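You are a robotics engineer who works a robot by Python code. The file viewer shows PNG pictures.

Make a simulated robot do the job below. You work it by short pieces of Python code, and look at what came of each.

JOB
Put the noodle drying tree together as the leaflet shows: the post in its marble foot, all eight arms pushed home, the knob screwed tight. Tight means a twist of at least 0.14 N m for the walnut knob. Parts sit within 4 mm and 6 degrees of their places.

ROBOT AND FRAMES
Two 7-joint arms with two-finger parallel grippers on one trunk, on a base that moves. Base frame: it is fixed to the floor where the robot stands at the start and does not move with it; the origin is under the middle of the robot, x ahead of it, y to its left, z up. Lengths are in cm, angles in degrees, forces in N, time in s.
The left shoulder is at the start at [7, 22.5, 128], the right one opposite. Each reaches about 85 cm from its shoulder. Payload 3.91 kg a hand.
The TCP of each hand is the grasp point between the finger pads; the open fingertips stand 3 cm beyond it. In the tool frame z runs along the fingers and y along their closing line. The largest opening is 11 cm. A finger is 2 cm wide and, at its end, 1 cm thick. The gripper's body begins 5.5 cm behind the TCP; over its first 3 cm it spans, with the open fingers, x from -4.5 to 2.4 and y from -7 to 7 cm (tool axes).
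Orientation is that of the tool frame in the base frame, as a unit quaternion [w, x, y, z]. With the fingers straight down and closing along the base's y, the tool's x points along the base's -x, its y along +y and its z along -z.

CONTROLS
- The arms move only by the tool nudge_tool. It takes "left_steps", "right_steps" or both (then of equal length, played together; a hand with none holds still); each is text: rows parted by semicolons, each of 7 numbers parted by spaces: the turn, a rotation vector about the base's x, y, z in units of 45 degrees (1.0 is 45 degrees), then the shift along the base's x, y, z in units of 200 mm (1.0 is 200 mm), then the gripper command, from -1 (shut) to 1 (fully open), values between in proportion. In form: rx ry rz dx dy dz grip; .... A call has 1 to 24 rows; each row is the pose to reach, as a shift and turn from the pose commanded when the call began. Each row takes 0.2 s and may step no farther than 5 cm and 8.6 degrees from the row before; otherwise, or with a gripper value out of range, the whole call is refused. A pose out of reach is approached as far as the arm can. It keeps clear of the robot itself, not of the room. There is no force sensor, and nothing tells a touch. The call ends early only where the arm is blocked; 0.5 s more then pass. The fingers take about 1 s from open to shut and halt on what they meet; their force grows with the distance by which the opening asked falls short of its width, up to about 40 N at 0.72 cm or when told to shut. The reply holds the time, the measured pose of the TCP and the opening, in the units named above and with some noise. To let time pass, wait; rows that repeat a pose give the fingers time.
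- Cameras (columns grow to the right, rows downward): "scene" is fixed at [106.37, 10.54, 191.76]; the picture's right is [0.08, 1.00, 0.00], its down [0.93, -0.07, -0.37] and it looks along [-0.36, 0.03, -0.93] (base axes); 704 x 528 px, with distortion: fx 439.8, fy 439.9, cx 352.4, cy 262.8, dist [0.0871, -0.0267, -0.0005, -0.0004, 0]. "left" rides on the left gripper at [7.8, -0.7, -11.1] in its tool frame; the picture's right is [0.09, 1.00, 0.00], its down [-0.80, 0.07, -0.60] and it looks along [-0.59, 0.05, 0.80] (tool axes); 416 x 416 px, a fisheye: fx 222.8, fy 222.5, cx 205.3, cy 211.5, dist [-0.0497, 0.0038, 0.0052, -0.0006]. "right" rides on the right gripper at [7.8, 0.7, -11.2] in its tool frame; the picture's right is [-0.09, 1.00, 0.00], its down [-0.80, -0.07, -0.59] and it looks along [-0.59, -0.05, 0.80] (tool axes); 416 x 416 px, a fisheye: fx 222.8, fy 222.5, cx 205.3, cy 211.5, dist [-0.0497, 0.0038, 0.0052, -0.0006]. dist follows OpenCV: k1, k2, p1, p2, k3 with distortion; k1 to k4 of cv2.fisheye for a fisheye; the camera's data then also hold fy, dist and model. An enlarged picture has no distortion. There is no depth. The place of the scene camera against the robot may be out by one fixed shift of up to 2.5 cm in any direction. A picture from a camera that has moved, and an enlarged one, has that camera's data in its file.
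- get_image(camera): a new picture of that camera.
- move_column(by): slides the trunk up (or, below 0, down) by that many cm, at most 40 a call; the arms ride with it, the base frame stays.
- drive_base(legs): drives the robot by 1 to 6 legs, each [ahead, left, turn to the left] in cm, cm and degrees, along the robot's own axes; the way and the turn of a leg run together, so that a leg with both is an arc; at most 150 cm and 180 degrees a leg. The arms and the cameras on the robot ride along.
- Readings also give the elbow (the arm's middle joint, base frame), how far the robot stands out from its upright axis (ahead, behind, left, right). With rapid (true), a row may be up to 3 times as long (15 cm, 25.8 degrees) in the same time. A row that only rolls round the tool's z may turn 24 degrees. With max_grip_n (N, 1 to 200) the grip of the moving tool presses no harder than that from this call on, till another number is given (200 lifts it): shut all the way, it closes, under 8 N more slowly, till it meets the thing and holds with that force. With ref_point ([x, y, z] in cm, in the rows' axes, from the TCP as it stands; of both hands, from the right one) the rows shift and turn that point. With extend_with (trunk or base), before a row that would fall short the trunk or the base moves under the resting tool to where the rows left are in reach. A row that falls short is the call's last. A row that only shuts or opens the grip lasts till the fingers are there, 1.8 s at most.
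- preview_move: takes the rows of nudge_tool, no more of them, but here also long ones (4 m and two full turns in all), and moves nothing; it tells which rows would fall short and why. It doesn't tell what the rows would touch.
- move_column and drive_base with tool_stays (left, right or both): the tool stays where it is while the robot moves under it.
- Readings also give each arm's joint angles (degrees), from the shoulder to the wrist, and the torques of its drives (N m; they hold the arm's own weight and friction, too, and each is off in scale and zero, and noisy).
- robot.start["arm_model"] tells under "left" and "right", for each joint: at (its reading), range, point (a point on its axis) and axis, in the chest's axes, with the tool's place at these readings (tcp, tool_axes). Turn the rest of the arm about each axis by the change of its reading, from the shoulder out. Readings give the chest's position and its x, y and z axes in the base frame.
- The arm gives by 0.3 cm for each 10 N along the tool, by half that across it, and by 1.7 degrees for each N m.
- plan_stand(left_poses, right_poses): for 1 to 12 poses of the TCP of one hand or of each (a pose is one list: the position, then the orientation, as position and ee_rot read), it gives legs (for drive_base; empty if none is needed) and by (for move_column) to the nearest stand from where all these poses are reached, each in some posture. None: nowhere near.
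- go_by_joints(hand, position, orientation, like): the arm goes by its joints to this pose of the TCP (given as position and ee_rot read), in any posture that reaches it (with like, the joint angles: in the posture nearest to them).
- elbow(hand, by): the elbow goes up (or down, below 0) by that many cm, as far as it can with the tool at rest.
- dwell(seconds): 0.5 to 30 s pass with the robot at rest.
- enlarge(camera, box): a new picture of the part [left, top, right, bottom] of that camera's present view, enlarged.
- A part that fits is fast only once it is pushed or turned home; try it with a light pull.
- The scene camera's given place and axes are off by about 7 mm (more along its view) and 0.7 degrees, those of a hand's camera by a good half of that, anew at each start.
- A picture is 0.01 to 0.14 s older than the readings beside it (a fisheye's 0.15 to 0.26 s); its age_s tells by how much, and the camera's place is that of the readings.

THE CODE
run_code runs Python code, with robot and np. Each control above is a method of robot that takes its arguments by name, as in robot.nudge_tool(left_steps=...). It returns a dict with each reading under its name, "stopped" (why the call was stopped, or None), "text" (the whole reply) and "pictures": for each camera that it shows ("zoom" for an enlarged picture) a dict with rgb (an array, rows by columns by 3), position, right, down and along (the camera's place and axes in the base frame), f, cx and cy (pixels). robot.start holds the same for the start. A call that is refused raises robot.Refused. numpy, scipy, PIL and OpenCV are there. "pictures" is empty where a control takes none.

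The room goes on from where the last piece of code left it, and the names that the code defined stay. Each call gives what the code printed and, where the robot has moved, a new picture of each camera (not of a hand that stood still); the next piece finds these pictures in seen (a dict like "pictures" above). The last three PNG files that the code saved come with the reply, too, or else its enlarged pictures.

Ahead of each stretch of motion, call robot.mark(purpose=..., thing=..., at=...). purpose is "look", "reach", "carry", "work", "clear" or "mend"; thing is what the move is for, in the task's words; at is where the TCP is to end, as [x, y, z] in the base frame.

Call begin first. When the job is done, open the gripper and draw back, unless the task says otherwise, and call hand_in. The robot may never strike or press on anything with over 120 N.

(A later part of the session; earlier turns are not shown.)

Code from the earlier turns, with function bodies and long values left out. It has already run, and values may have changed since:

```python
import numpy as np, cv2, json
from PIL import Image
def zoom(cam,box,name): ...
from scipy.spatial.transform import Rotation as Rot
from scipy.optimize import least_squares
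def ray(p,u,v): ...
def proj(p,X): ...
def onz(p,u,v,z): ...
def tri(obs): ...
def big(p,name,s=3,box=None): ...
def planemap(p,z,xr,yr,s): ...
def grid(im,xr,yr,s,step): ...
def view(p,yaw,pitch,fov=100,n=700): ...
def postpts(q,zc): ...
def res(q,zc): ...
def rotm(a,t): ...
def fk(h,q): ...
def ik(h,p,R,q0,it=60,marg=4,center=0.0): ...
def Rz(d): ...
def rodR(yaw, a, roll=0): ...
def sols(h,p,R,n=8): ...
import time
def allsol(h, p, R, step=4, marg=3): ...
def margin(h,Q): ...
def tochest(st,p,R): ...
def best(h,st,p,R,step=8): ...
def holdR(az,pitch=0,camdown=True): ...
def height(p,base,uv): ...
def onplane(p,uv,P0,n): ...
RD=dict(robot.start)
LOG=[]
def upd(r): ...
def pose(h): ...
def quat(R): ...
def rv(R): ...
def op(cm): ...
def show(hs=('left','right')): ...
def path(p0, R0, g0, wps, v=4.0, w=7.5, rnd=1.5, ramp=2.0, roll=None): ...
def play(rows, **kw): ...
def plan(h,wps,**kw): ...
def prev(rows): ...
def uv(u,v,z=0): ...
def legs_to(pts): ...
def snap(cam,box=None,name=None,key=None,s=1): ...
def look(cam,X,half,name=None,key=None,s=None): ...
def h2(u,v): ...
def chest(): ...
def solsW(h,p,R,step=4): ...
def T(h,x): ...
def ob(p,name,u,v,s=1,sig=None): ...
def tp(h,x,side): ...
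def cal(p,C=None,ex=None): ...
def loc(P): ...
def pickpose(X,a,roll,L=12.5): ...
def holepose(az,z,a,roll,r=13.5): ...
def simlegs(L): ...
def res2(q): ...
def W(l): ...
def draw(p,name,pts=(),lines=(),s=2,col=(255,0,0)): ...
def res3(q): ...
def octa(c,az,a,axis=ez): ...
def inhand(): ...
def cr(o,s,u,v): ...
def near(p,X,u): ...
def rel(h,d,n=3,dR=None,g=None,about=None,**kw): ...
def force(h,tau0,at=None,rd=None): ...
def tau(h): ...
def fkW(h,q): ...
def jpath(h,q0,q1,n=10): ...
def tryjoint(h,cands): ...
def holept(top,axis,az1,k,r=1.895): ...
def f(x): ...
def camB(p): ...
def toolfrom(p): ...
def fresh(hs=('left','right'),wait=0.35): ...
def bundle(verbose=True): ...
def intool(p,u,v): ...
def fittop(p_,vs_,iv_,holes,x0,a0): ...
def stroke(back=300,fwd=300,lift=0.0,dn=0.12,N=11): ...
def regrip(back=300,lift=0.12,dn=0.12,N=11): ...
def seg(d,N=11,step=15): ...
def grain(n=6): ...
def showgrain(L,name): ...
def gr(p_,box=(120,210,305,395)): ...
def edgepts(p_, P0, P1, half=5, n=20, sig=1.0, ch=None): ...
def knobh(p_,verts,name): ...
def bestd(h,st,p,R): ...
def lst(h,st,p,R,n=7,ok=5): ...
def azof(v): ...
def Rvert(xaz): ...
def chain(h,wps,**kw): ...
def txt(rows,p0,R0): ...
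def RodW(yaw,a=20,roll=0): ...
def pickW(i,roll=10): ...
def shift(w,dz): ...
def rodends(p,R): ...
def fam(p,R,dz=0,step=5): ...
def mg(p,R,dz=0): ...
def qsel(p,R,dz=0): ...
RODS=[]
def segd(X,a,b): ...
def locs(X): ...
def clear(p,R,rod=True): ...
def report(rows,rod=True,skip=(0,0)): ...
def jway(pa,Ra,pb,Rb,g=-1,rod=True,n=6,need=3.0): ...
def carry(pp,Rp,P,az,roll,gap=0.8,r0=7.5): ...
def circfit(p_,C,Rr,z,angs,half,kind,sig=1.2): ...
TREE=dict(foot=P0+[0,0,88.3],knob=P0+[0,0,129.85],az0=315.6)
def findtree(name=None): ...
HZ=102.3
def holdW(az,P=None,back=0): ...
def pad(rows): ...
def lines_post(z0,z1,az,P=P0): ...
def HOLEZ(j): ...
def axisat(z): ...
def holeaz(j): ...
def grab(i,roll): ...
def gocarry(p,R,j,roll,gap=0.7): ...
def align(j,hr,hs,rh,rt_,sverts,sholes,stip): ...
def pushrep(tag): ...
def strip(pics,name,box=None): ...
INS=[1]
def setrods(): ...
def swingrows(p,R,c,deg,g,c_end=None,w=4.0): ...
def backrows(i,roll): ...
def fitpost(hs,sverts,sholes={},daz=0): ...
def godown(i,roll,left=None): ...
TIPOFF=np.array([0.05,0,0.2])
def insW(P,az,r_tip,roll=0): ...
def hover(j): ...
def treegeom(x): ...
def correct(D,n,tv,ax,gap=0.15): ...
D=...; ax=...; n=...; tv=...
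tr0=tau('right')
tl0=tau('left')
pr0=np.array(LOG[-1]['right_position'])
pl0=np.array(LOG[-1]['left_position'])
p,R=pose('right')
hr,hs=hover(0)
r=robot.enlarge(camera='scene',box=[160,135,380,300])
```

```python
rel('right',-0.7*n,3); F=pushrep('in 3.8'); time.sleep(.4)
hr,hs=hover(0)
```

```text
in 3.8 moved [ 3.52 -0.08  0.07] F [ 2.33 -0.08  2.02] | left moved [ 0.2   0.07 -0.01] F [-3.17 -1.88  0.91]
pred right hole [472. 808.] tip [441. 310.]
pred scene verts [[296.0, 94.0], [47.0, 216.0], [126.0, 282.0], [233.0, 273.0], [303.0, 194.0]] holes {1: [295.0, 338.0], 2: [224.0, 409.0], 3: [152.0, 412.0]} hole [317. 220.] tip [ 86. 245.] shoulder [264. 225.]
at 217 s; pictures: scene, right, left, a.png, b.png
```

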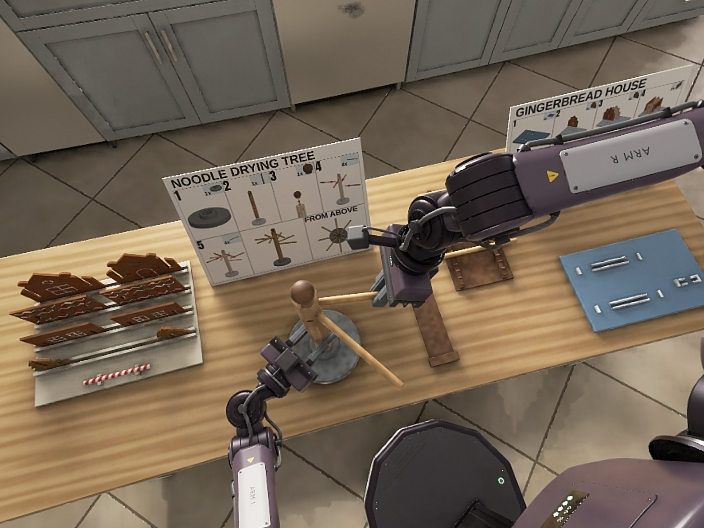

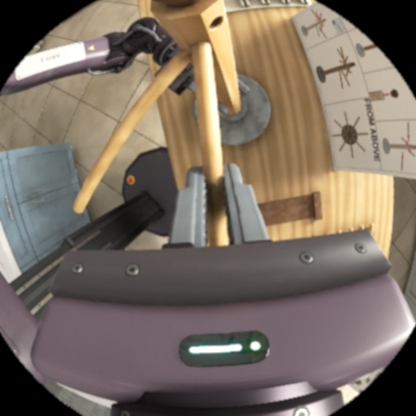

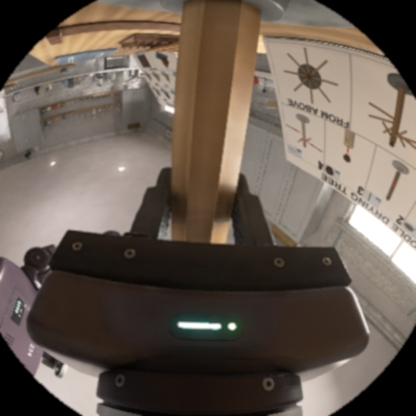

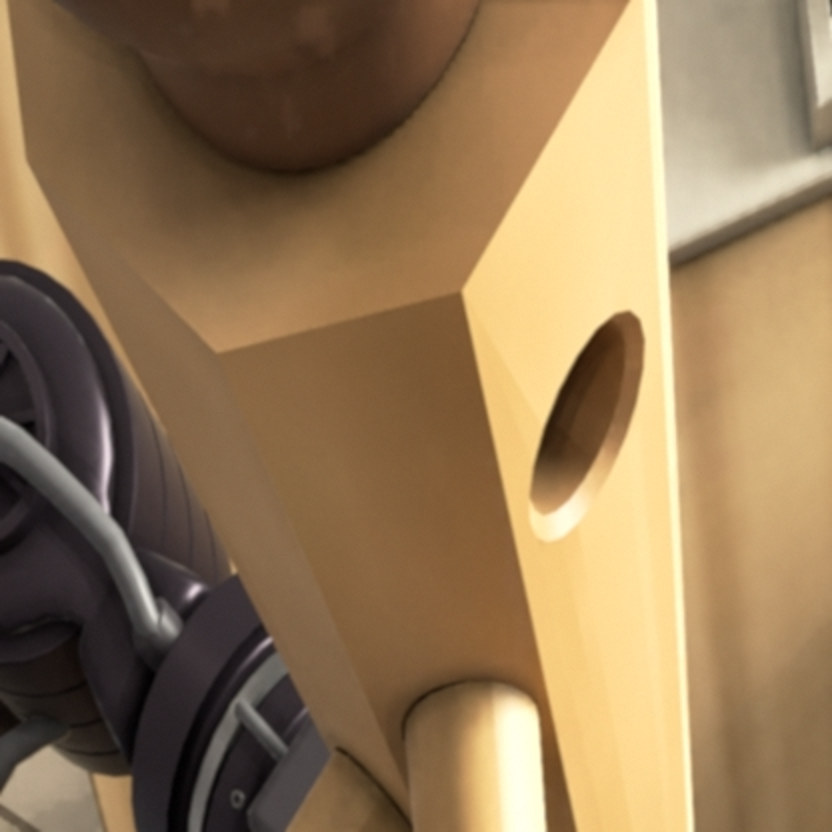

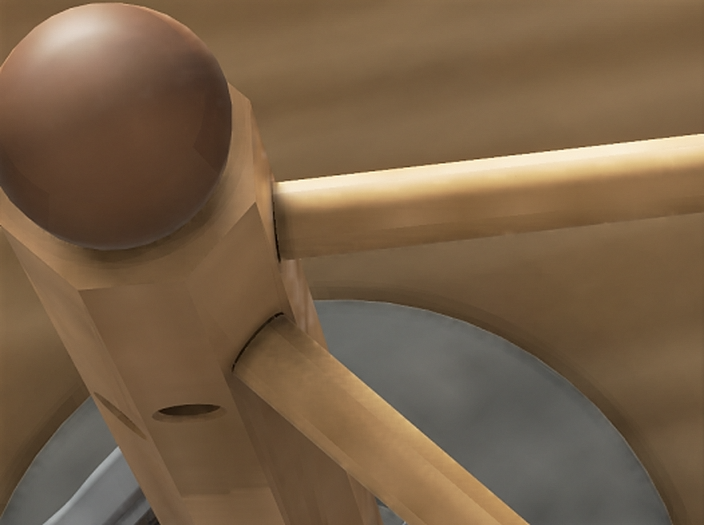

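```python
INS.append(0); setrods()
fresh(); p,R=pose('right'); robot.mark(purpose='clear',thing='arm',at=(p-3.5*R[:,2]).tolist())
def release():
    fresh(['right']); p,R=pose('right'); robot.mark(purpose='clear',thing='arm',at=(p-3.5*R[:,2]).tolist())
    play({'right':[(p,R,op(2.5))]+[(p-x*R[:,2],R,op(2.5)) for x in (0.4,1.4,2.7,3.5)]}); time.sleep(.3)
release()
a,b=findtree('c.png'); hr,hs=hover(0)
print(RD['left_position'],RD['left_opening'],azof(-pose('left')[1][:,2]),HZ)
```

```text
foot [ 0.08  0.64 88.  ] 2.99 knob [ -0.22   0.82 129.85] 0.97
pred right hole [474. 838.] tip [441. 310.]
pred scene verts [[295.0, 85.0], [46.0, 208.0], [125.0, 274.0], [231.0, 265.0], [302.0, 186.0]] holes {1: [297.0, 329.0], 2: [226.0, 400.0], 3: [155.0, 403.0]} hole [317. 211.] tip [144. 135.] shoulder [329. 114.]
[87.62, 5.23, 102.22] 3.78 122.61532412561141 102.3
at 219 s; pictures: scene, right, left, c.png, a.png, b.png
```

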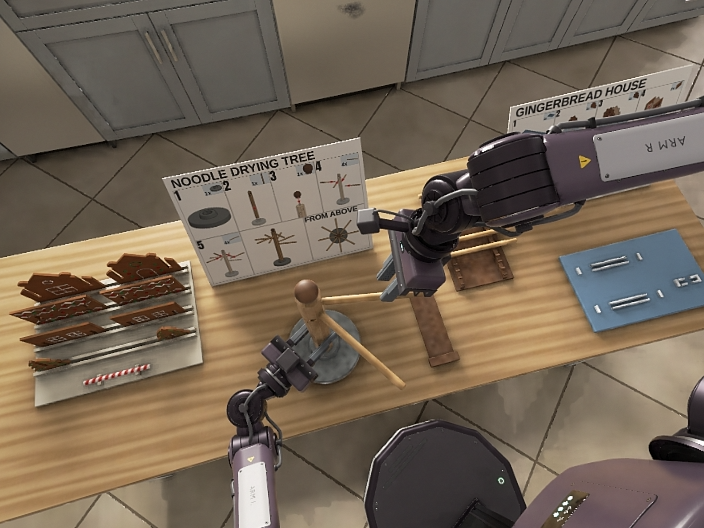

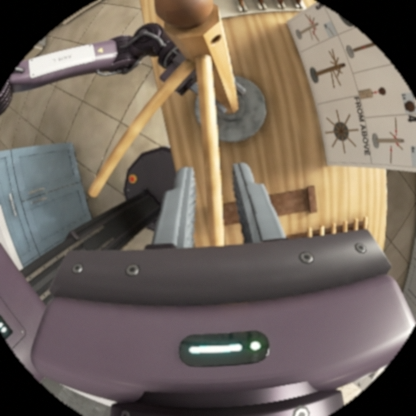

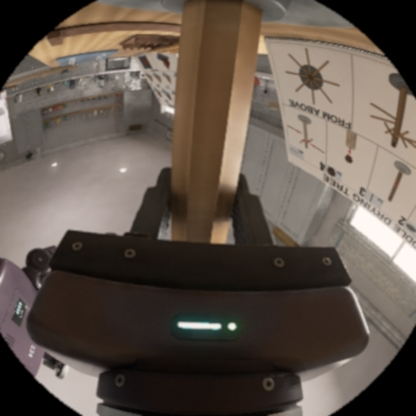

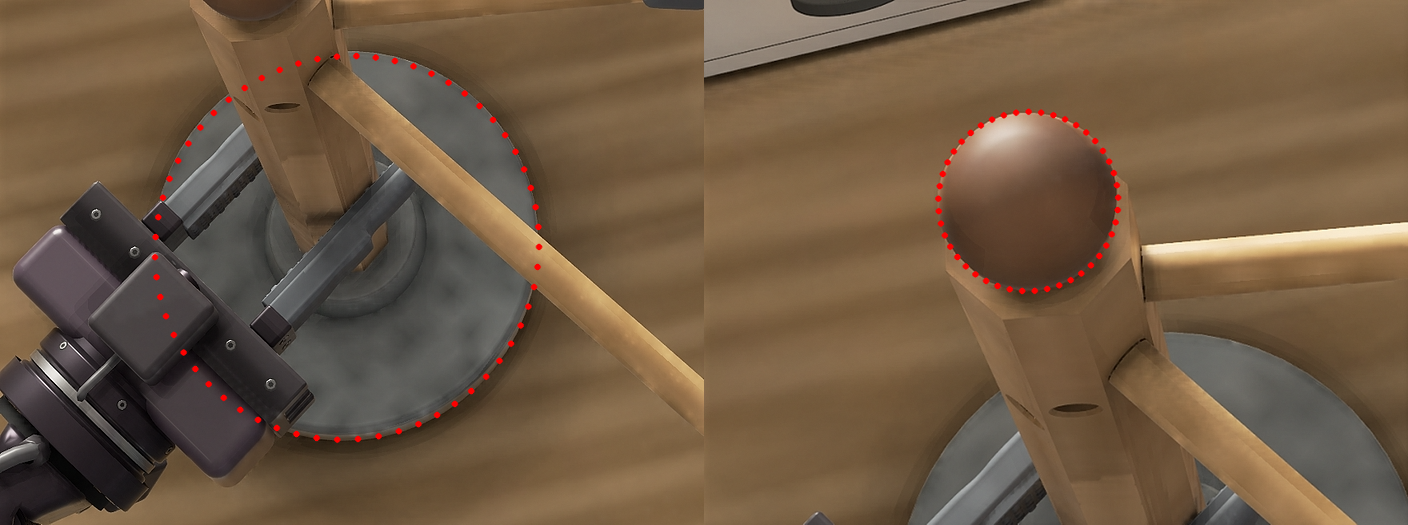

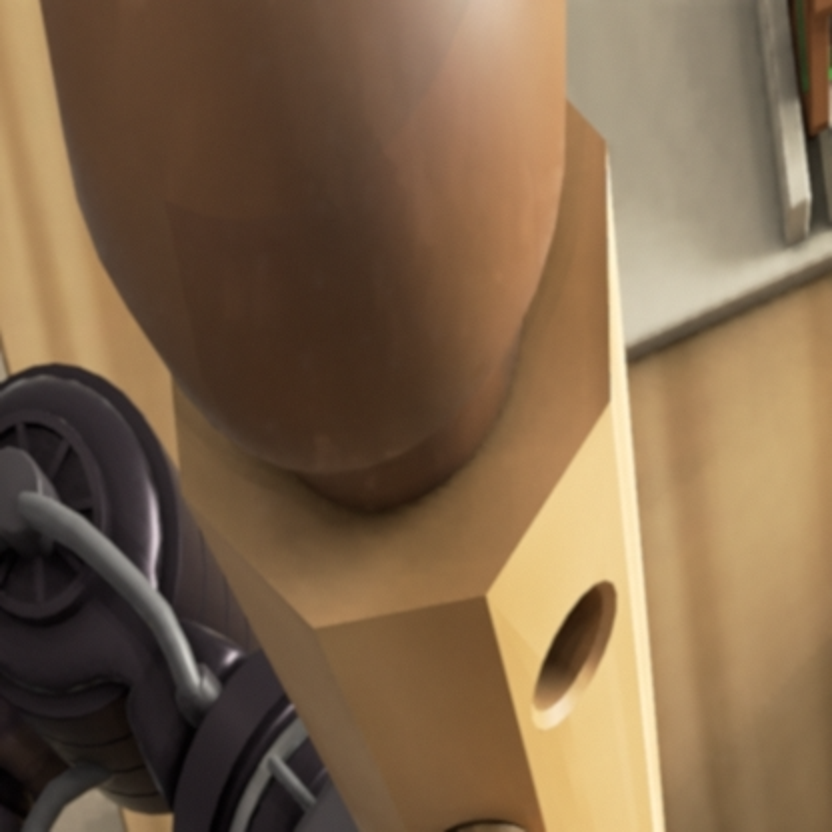

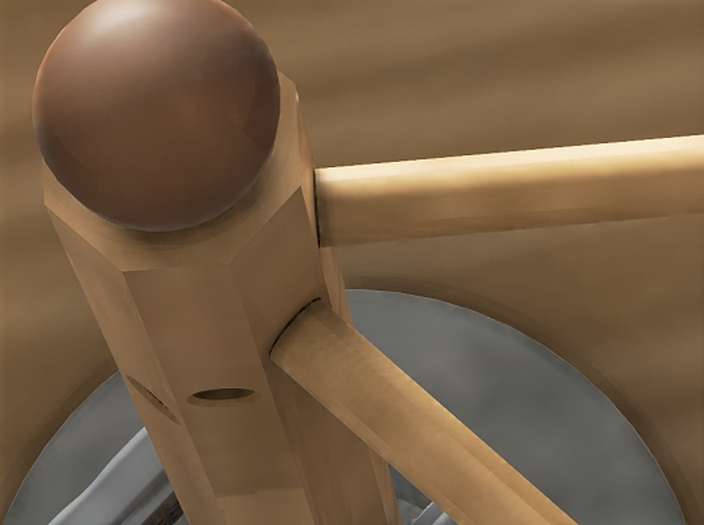

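```python
def regrip_rows(az_to,wait=2):
    p,R=pose('left'); az=azof(-R[:,2]); c=axisat(HZ); g=op(6.5)
    pe,Re=holdW(az_to,c)
    rows=[(p,R,g)]*(wait+1); sw=swingrows(p,R,c,az_to-az,g,w=7.0); m=len(sw)
    dp=pe-sw[-1][0]; dr=Rot.from_matrix(Re@sw[-1][1].T).as_rotvec()
    sw=[(x+dp*(k+1)/m,Rot.from_rotvec(dr*(k+1)/m).as_matrix()@Q,g) for k,(x,Q,g) in enumerate(sw)]
    return rows+sw+[(pe,Re,g),(pe,Re,-1),(pe,Re,-1),(pe,Re,-1)]
fresh()
rr=backrows(5,10); ll=regrip_rows(TREE['az0']-90); print(len(rr),len(ll))
ll=[(pose('left')[0],pose('left')[1],-1)]*2+ll
rows=pad({'right':rr,'left':ll}); t=prev(rows)['text']; print(t[:600])
if 'every row' in t:
    robot.mark(purpose='reach',thing='arm',at=rr[-1][0].tolist()); play(rows); time.sleep(.3)
    print(RD['left_opening'],RD['left_position'],RD['right_position'])
    a,b=findtree('c.png')
```

```text
bulge [ 3 -3  3] clear 2.2 [ 134.   47. -120.  115.  -57.   29.  -66.] [  82.   46. -125.   78.  -64.  -15.   70.]
25 {'post': 7.7, 'rods': 2.0, 'N': 14.1, 'G': 15.5, 'rack': 4.6}
25 16
every row is in reach
every row is in reach
3.77 [88.18, 5.98, 102.42] [67.8, 41.11, 95.21]
foot [ 0.3   0.65 88.  ] 0.67 knob [  0.07   0.22 129.85] 0.85
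at 225 s; pictures: scene, right, left, c.png
```

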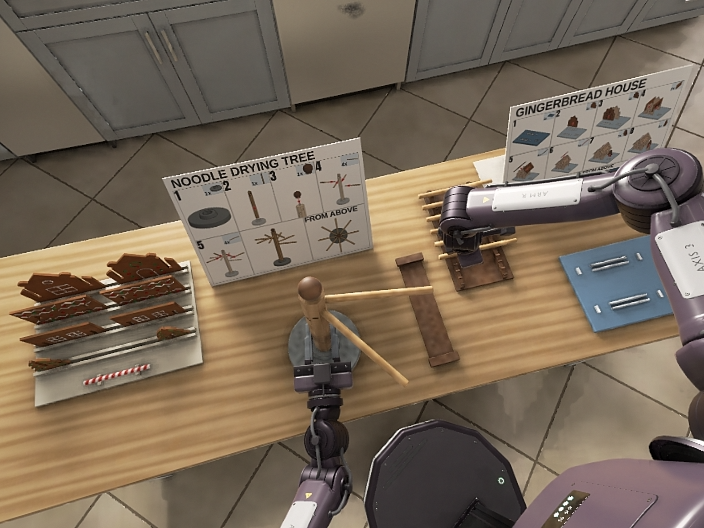

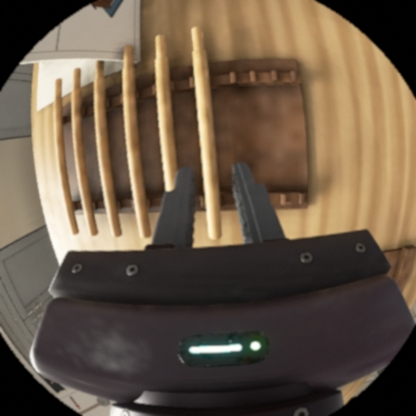

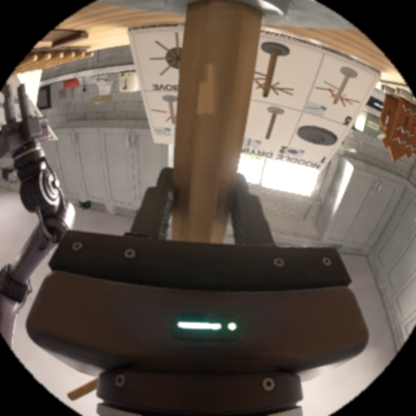

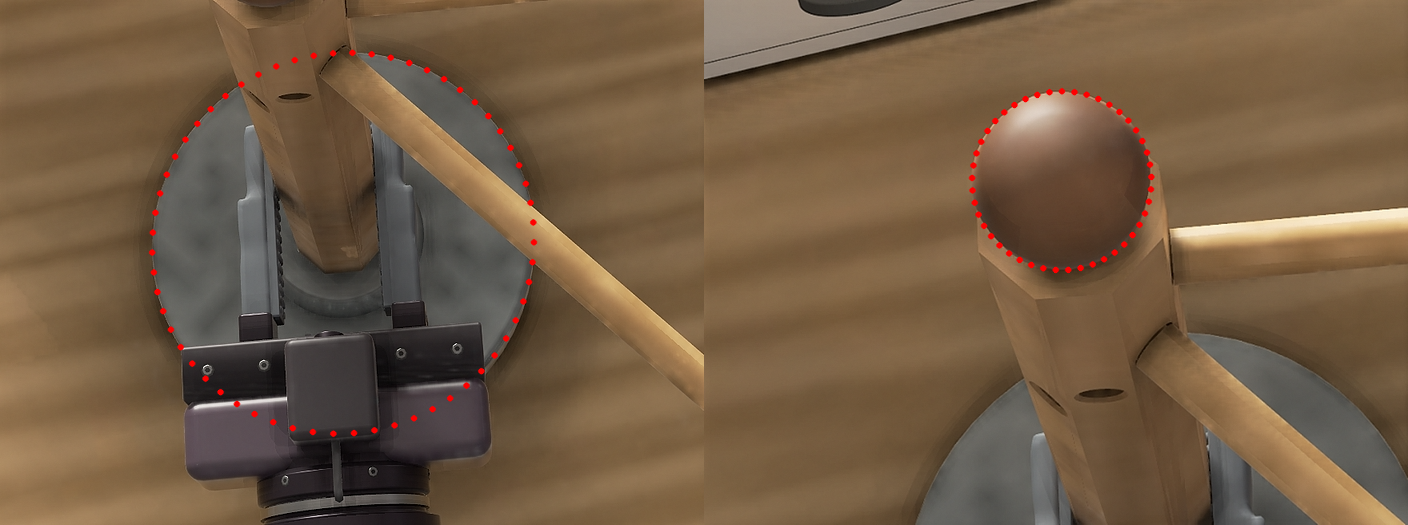

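```python
def turn_rows(deg,lift=0.35,shift=(0,0,0)):
    p,R=pose('left'); c=TREE['foot']*[1,1,0]+[0,0,HZ]; c0=axisat(HZ); 
    sw=swingrows(p,R,c0,deg,-1,c_end=c+np.array(shift),w=4.0); az=azof(-R[:,2]); out=[]
    for x,Q,g in sw:
        a=abs((azof(-Q[:,2])-az+180)%360-180); dz=lift*min(np.clip((a-4)/8,0,1),np.clip((abs(deg)-a-1)/8,0,1))
        out.append((x+[0,0,dz],Q,g))
    return out
fresh(); ll=turn_rows(-54); print(len(ll),prev({'left':ll})['text'][:300])
ok=godown(5,10,left=ll); print(ok,RD['left_opening'],RD['left_position'],azof(-pose('left')[1][:,2]))
if ok: pp,Rp=grab(5,10)
a,b=findtree('c.png'); big(b,'b.png',1)
```

```text
every row is in reach
16 every row is in reach
pick error [-0.16  0.07  0.  ]
True 3.77 [87.47, 4.4, 102.33] 117.97447596513922
grip 1.09 [-0.16  0.18  0.17]
foot [ 0.38  0.89 88.  ] 2.56 knob [  0.48   0.88 129.85] 0.75
at 230 s; pictures: scene, right, left, c.png, b.png
```

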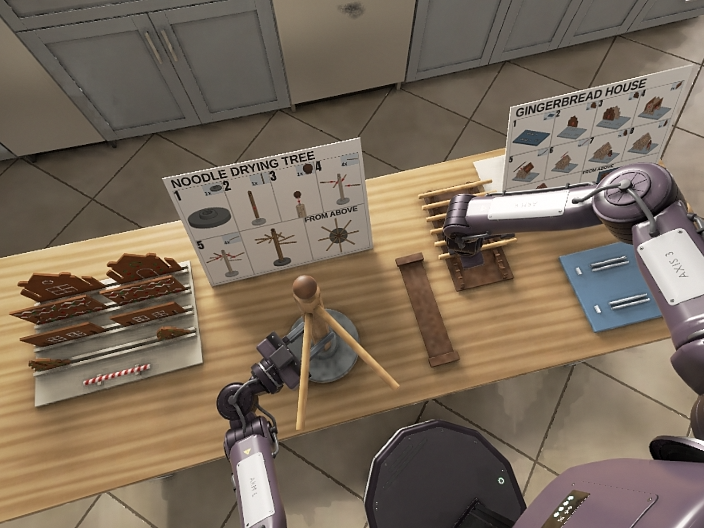

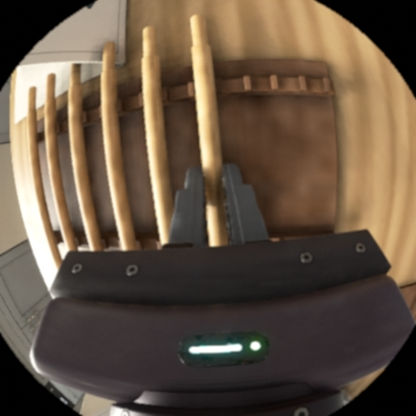

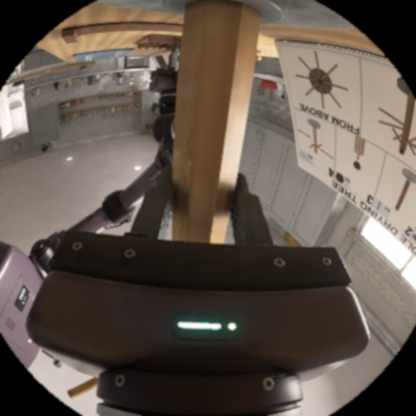

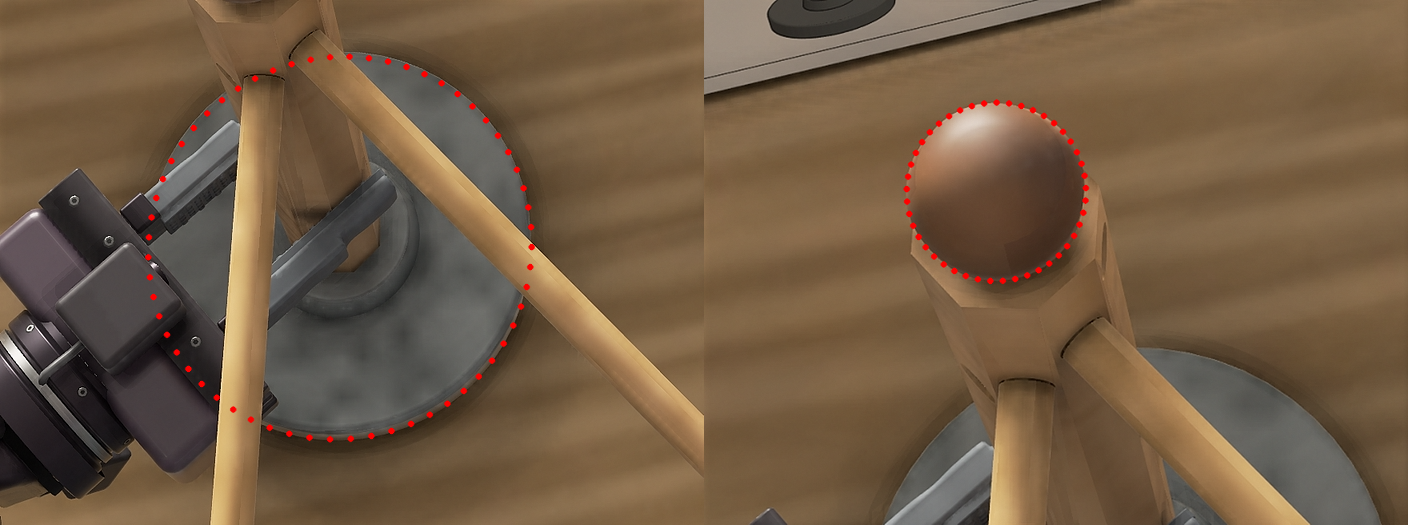

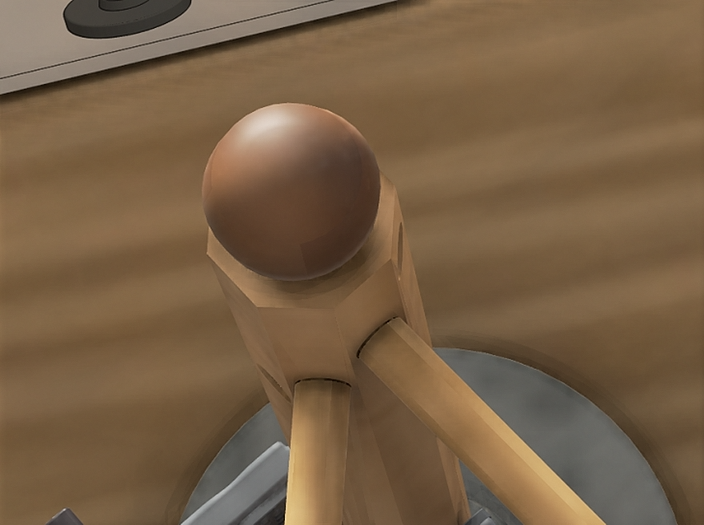

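```python
fitpost(b,[(206,252),(256,307),(333,310),(391,259),(396,183)],{},-52)
setrods(); print(holeaz(6),holeaz(-1),HOLEZ(6),HOLEZ(-1),RODS)
for az,z in((holeaz(6),HOLEZ(6)),(holeaz(-1),HOLEZ(-1))):
    for roll in(-20,-12,-6,0,8,14,20):
        o=[]
        for rt in(7.5,2.4,-1.3):
            p,R=insW(axisat(z),az,rt,roll); o.append(round(mg(p,R),1) if len(fam(p,R)) else -1)
        print(round(az),roll,o,{k:round(v,1) for k,v in clear(p,R,False).items()})
```

```text
post [  0.54   0.88 127.88] az0 208.5 res 2.9 tilt 0.22 holes [208, 163, 118, 73, 28, 343, 298, 253]
298.49623261443736 253.49623261443736 112.0 125.82499999999999 [(np.float64(163.49623261443736), 121.875), (np.float64(208.49623261443736), 123.85)]
298 -20 [32, 33, 34] {'post': np.float64(4.5), 'rods': np.float64(5.3), 'N': np.float64(22.5), 'G': np.float64(42.7), 'rack': np.float64(20.7)}
298 -12 [32, 30, 33] {'post': np.float64(3.6), 'rods': np.float64(5.6), 'N': np.float64(22.4), 'G': np.float64(42.7), 'rack': np.float64(20.9)}
298 -6 [27, 28, 27] {'post': np.float64(3.2), 'rods': np.float64(5.7), 'N': np.float64(22.0), 'G': np.float64(42.5), 'rack': np.float64(21.1)}
298 0 [24, 25, 27] {'post': np.float64(3.2), 'rods': np.float64(5.8), 'N': np.float64(21.0), 'G': np.float64(42.2), 'rack': np.float64(21.3)}
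298 8 [22, 21, 23] {'post': np.float64(3.7), 'rods': np.float64(6.2), 'N': np.float64(19.8), 'G': np.float64(41.9), 'rack': np.float64(21.0)}
298 14 [18, 21, 23] {'post': np.float64(4.5), 'rods': np.float64(6.8), 'N': np.float64(18.8), 'G': np.float64(41.6), 'rack': np.float64(20.8)}
298 20 [15, 16, 20] {'post': np.float64(5.4), 'rods': np.float64(7.5), 'N': np.float64(17.7), 'G': np.float64(41.4), 'rack': np.float64(20.7)}
253 -20 [-1, 9, 17] {'post': np.float64(6.5), 'rods': np.float64(4.2), 'N': np.float64(36.5), 'G': np.float64(53.7), 'rack': np.float64(34.5)}
253 -12 [2, 11, 19] {'post': np.float64(6.5), 'rods': np.float64(4.2), 'N': np.float64(36.4), 'G': np.float64(52.7), 'rack': np.float64(34.7)}
253 -6 [5, 14, 20] {'post': np.float64(6.5), 'rods': np.float64(4.2), 'N': np.float64(36.3), 'G': np.float64(51.8), 'rack': np.float64(34.9)}
253 0 [8, 16, 22] {'post': np.float64(6.5), 'rods': np.float64(4.2), 'N': np.float64(36.2), 'G': np.float64(50.9), 'rack': np.float64(35.1)}
253 8 [11, 19, 25] {'post': np.float64(6.5), 'rods': np.float64(4.3), 'N': np.float64(35.3), 'G': np.float64(49.7), 'rack': np.float64(34.8)}
253 14 [14, 20, 28] {'post': np.float64(6.5), 'rods': np.float64(4.3), 'N': np.float64(34.3), 'G': np.float64(48.6), 'rack': np.float64(34.7)}
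253 20 [16, 22, 25] {'post': np.float64(6.5), 'rods': np.float64(4.4), 'N': np.float64(33.3), 'G': np.float64(47.5), 'rack': np.float64(34.5)}
at 230 s; pictures: none, as the robot has not moved
```

```python
fresh(); pp,Rp=pose('right')
if gocarry(pp,Rp,6,4,gap=0.5):
    upd(robot.dwell(seconds=0.5))
def hover2(j):
    x=np.r_[axisat(127.88)[:2],TREE['az0']]; V_,Hs,Ns,ax,top=treegeom(x)
    hr=snap('right',[168,0,224,56]); hs=look('scene',Hs[j]*0.75+0.25*top+Ns[j]*1.3,36); pp,RR=toolfrom(hr); a_,b_=rodends(pp,RR); a_=a_+RR@TIPOFF; u=(a_-b_)/np.linalg.norm(a_-b_)
    big(hr,'a.png',2); big(hs,'b.png',2)
    print('pred right hole',np.round(proj(cal(hr),Hs[j])*2+.5),'tip',np.round(proj(cal(hr),a_)*2+.5)); c=cal(hs); P2=lambda X:np.round(proj(c,X)*2+.5).tolist()
    print('pred scene (2x) verts',[P2(v) for v in V_ if 90<azof(v-top)<300],'holes',{k:P2(Hs[k]) for k in range(8) if 110<azof(Ns[k])<260},'hole',P2(Hs[j]),'tip',P2(a_),'shoulder',P2(a_-2.9*u))
    return hr,hs
hr,hs=hover2(6)
```

```text
bulge [0 0 0] clear 3.3 [  82.   42. -126.   75.  -63.  -12.   70.] [ 105.   44. -121.   83.  -59.   30. -135.]
37 {'post': 6.7, 'rods': 14.1, 'N': 3.4, 'G': 7.2, 'rack': 3.2}
every row is in reach
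pred right hole [427. 240.] tip [441. 310.]
pred scene (2x) verts [[578.0, 342.0], [587.0, 197.0], [210.0, 331.0], [309.0, 438.0], [463.0, 443.0]] holes {0: [551.0, 503.0], 1: [442.0, 597.0], 2: [344.0, 593.0], 7: [597.0, 330.0]} hole [638.0, 561.0] tip [664.0, 529.0] shoulder [833.0, 379.0]
at 239 s; pictures: scene, right, left, a.png, b.png
```

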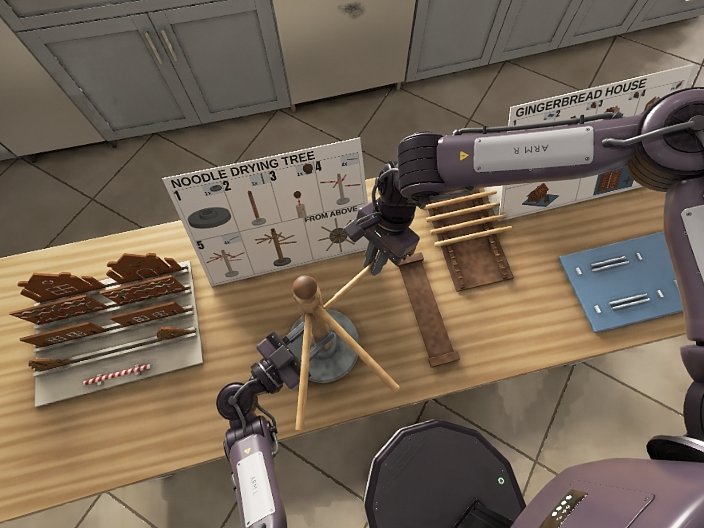

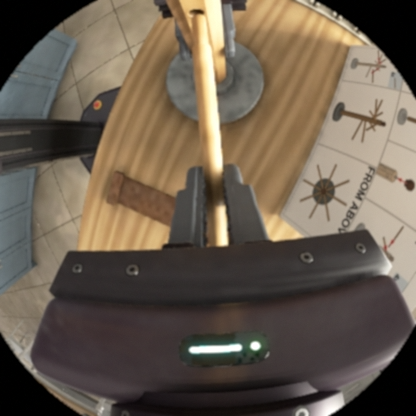

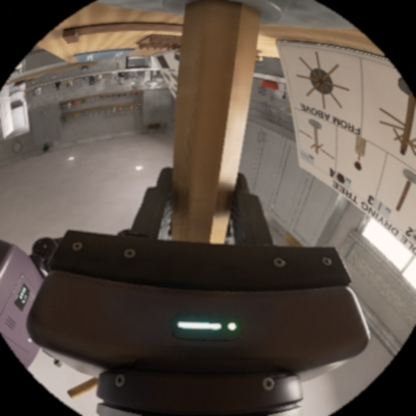

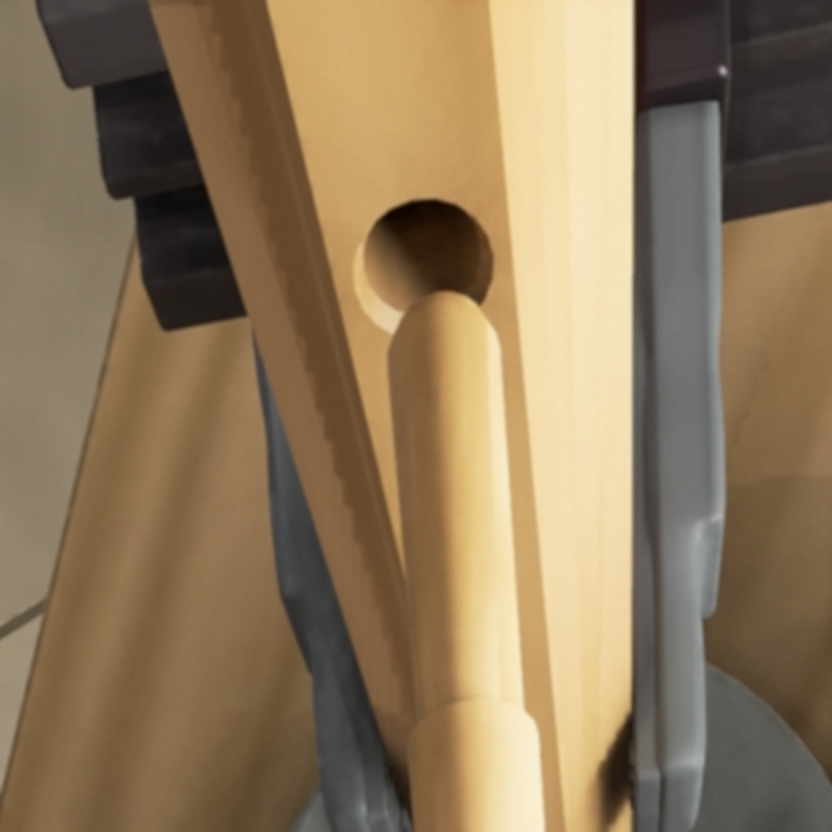

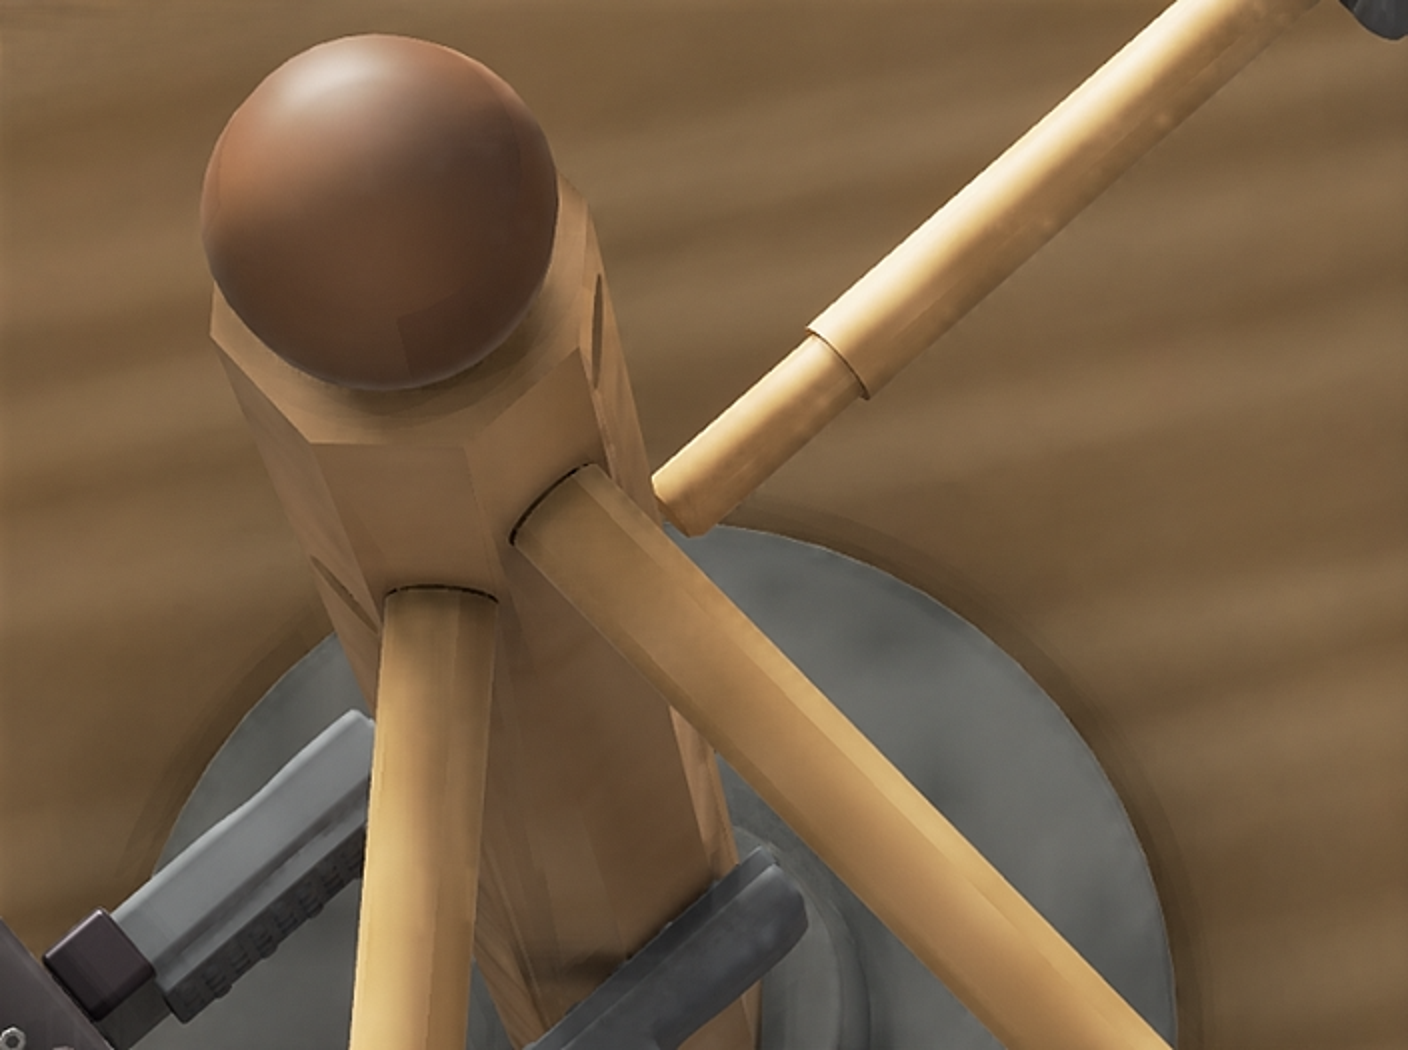

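```python
def footfit(im,pts,s=2):
    c=cal(im); X=[]
    for u in pts:
        o,d=ray(c,(u[0]-.5)/s,(u[1]-.5)/s); X.append(o+d*(88.0-o[2])/d[2])
    X=np.array(X); r=least_squares(lambda x:np.linalg.norm(X[:,:2]-x,axis=1)-8.5,TREE['foot'][:2]); TREE['foot']=np.r_[r.x,88.0]; print('foot',loc(TREE['foot']),r.fun)
def align2(j,hr,hs,rh,rt_,sverts,sholes,ssh):
    hh=lambda u:(np.array(u,float)-.5)/2
    cs,cr_=cal(hs),cal(hr); x0=np.r_[axisat(127.88)[:2],TREE['az0']]
    V_,Hs,Ns,ax,top=treegeom(x0); iv=[np.linalg.norm(proj(cs,V_)-hh(u),axis=1).argmin() for u in sverts]
    def f(x):
        V_,Hs,Ns,ax,top=treegeom(x); r=[(x[2]-x0[2])/2]
        for i,u in zip(iv,sverts): r+=list(proj(cs,V_[i])-hh(u))
        for k,u in sholes.items(): r+=list(proj(cs,Hs[k])-hh(u))
        return r
    s=least_squares(f,x0); V_,Hs,Ns,ax,top=treegeom(s.x); n=Ns[j]; t=np.cross(ax,n)
    print('post',loc(top),'az0',round(s.x[2],2),'res',np.abs(s.fun).max().round(1))
    o,d=ray(cr_,*h2(*rh)); Hr=o+d*((Hs[j]-o)@d); print('hole right-scene',Hr-Hs[j])
    p,R=toolfrom(hr); a_,b_=rodends(p,R); u=(a_-b_)/np.linalg.norm(a_-b_)
    def g(y):
        D=y[0]*n+y[1]*t+y[2]*ax
        return np.r_[(proj(cr_,Hr+D)-h2(*rt_))/0.8,(proj(cs,Hs[j]+D-2.9*u)-hh(ssh))/1.5]
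    s2=least_squares(g,[.7,0,0]); print('gap,side,up',np.round(s2.x,3).tolist(),'res',s2.fun)
    TREE['az0']=s.x[2]; TREE['knob']=top+ax*1.97
    print('tip vs nominal (tool)',R.T@(Hr+s2.x@np.array([n,t,ax])-a_),'angle',rv(Rot.from_rotvec(np.cross(u,-n)).as_matrix()))
    return s2.x,n,t,ax,Hs[j]
footfit(hs,[(700,523),(900,575),(1050,690),(1140,850),(1177,1040),(330,635),(215,745),(150,875)])
D,n,tv,ax,Hc=align2(6,hr,hs,(423,275),(445,341),[(210,331),(307,442),(466,448),(580,346)],{0:(554,503),1:(441,597)},(838.5,363))
print(TIPOFF)
```

```text
foot [ 0.65  0.88 88.  ] [-0.05  0.03  0.05 -0.04  0.03 -0.05  0.07  0.01]
post [  0.5    0.86 127.88] az0 208.04 res 1.6
hole right-scene [ 0.02  0.16 -0.07]
gap,side,up [0.608, 0.16, 0.202] res [-0.45  0.17 -1.25 -0.68]
tip vs nominal (tool) [-0.17  0.01  0.04] angle [-0.08 -0.06 -0.21]
[0.05 0.   0.2 ]
at 239 s; pictures: none, as the robot has not moved
```

```python
fresh(); p,R=pose('right'); robot.mark(purpose='work',thing='arm',at=(p-3.5*n).tolist())
correct(D,n,tv,ax,gap=0.15); hr,hs=hover2(6)
```

```text
pred right hole [442. 294.] tip [441. 310.]
pred scene (2x) verts [[579.0, 361.0], [589.0, 216.0], [211.0, 347.0], [310.0, 455.0], [463.0, 461.0]] holes {0: [552.0, 518.0], 1: [441.0, 611.0], 2: [344.0, 604.0], 7: [598.0, 347.0]} hole [639.0, 570.0] tip [640.0, 576.0] shoulder [810.0, 425.0]
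at 240 s; pictures: scene, right, a.png, b.png
```

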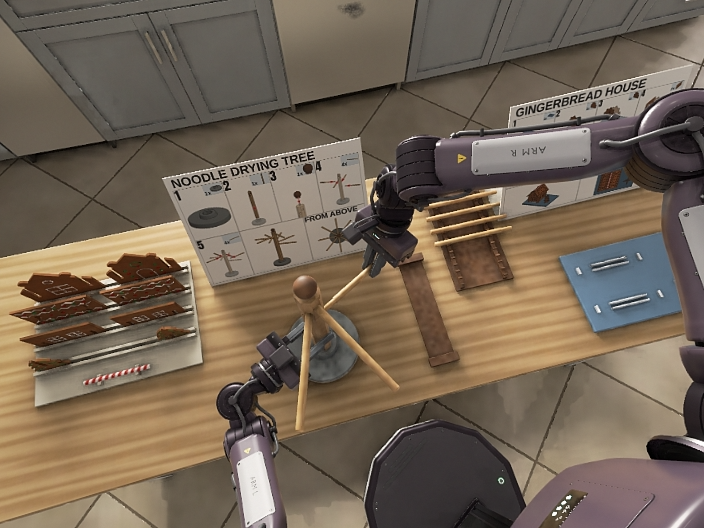

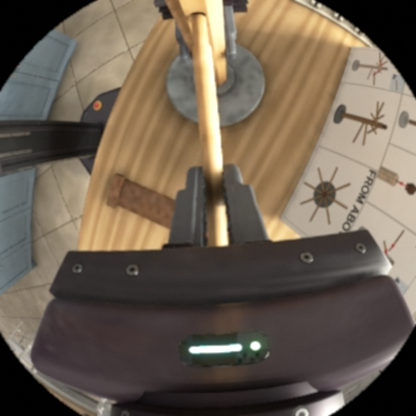

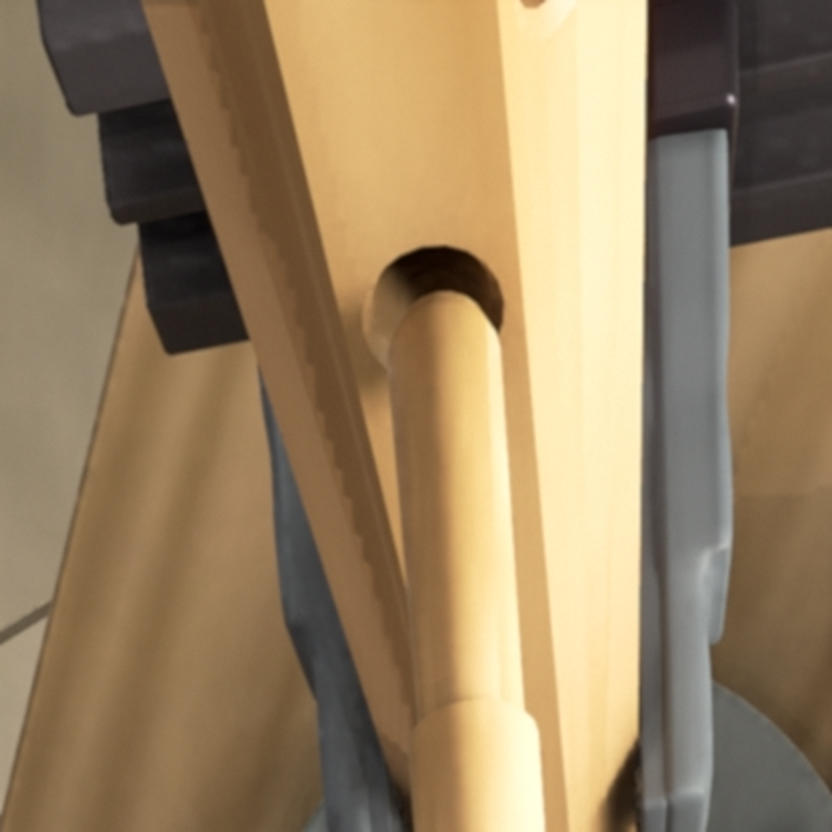

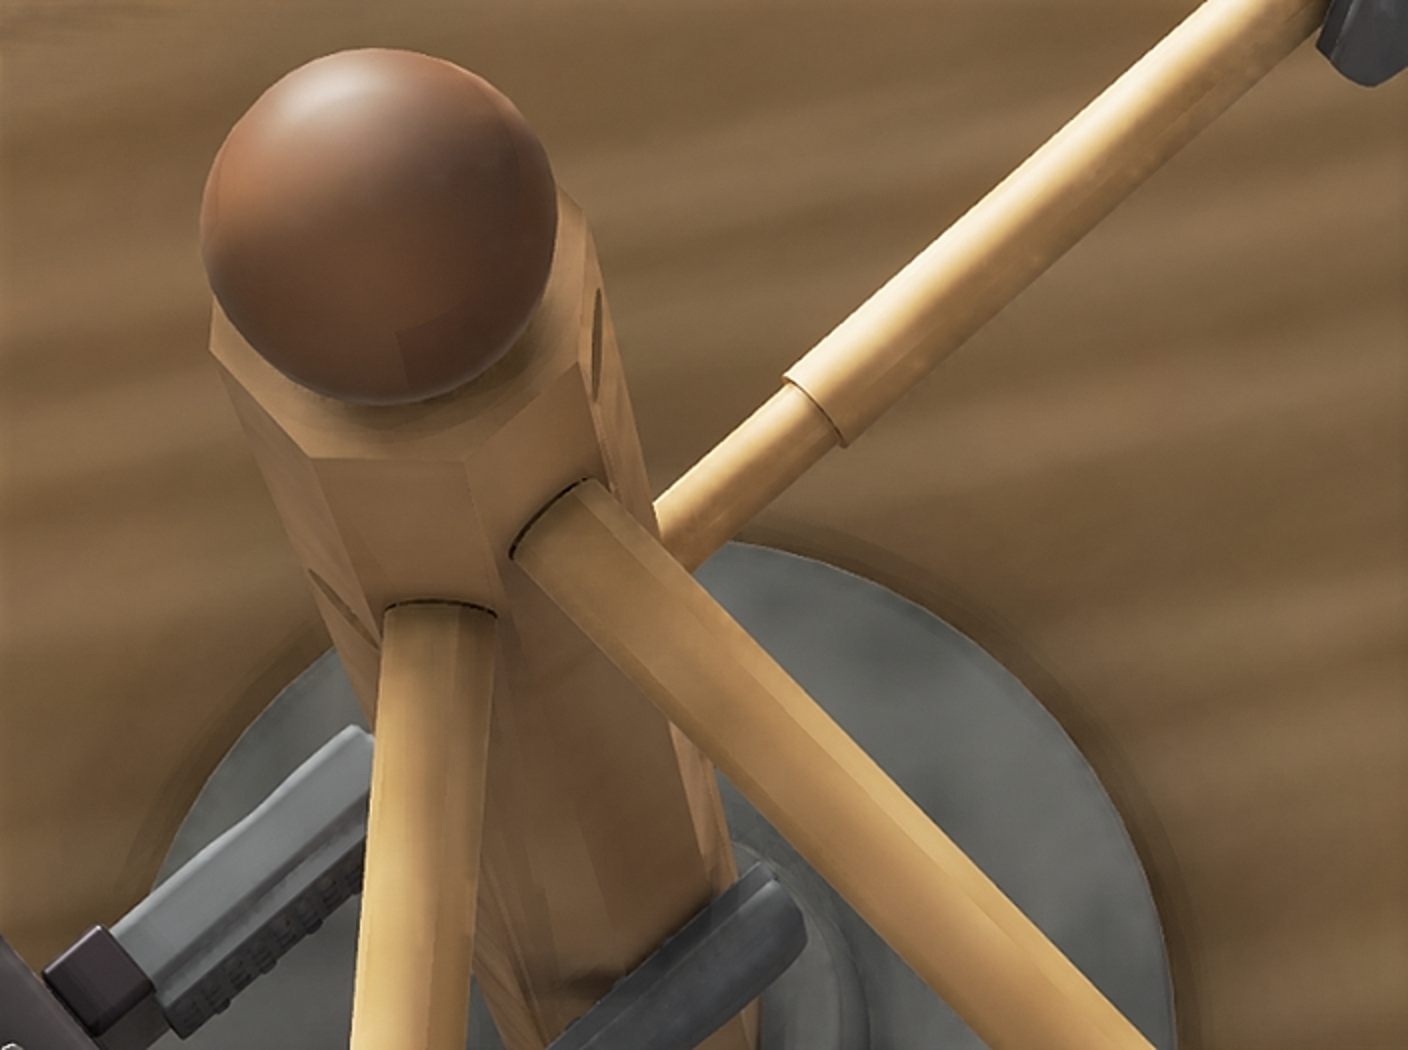

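```python
D,n,tv,ax,Hc=align2(6,hr,hs,(433.5,321),(445,341),[(209,346),(306,457),(465,462),(579,360)],{0:(553,517),1:(440,611)},(814.5,411.5))
def base0():
    global tr0,tl0,pr0,pl0
    fresh(); tr0=tau('right');tl0=tau('left');pr0=np.array(LOG[-1]['right_position']);pl0=np.array(LOG[-1]['left_position'])
def enter(D,depth=0.55):
    base0(); p,R=pose('right'); lat=-D[1]*tv-D[2]*ax; d=D[0]+depth
    robot.mark(purpose='work',thing='arm',at=(p-(D[0]+3.0)*n).tolist())
    k=1 if np.linalg.norm(lat)>0.05 else 0
    play({'right':[(p+lat,R,-1)]*k+[(p+lat-n*d*x,R,-1) for x in (0.15,0.55,1)]}); return pushrep('entered')
if abs(D[1])<0.13 and abs(D[2])<0.13:
    F=enter(D)
    if F<3.5:
        rel('right',-2.7*n,6); F=pushrep('in 3.25+gap')
    time.sleep(.3); hr,hs=hover2(6)
```

```text
post [  0.5    0.87 127.88] az0 208.17 res 1.6
hole right-scene [ 0.01  0.16 -0.07]
gap,side,up [0.122, 0.078, -0.035] res [-0.46  0.17 -1.28 -0.68]
tip vs nominal (tool) [-0.16  0.01  0.06] angle [-0.06 -0.05 -0.15]
entered moved [ 0.71 -0.04  0.18] F [0.64 0.12 0.57] | left moved [0. 0. 0.] F [-1.23  0.87 -0.13]
in 3.25+gap moved [3.24 0.02 0.11] F [ 5.62  1.02 -1.26] | left moved [ 0.02 -0.01 -0.01] F [-2.    0.03  0.59]
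pred right hole [490. 731.] tip [441. 310.]
pred scene (2x) verts [[578.0, 360.0], [588.0, 215.0], [210.0, 348.0], [309.0, 455.0], [463.0, 461.0]] holes {0: [551.0, 518.0], 1: [441.0, 611.0], 2: [343.0, 605.0], 7: [597.0, 347.0]} hole [638.0, 569.0] tip [463.0, 746.0] shoulder [636.0, 593.0]
at 243 s; pictures: scene, right, left, a.png, b.png
```

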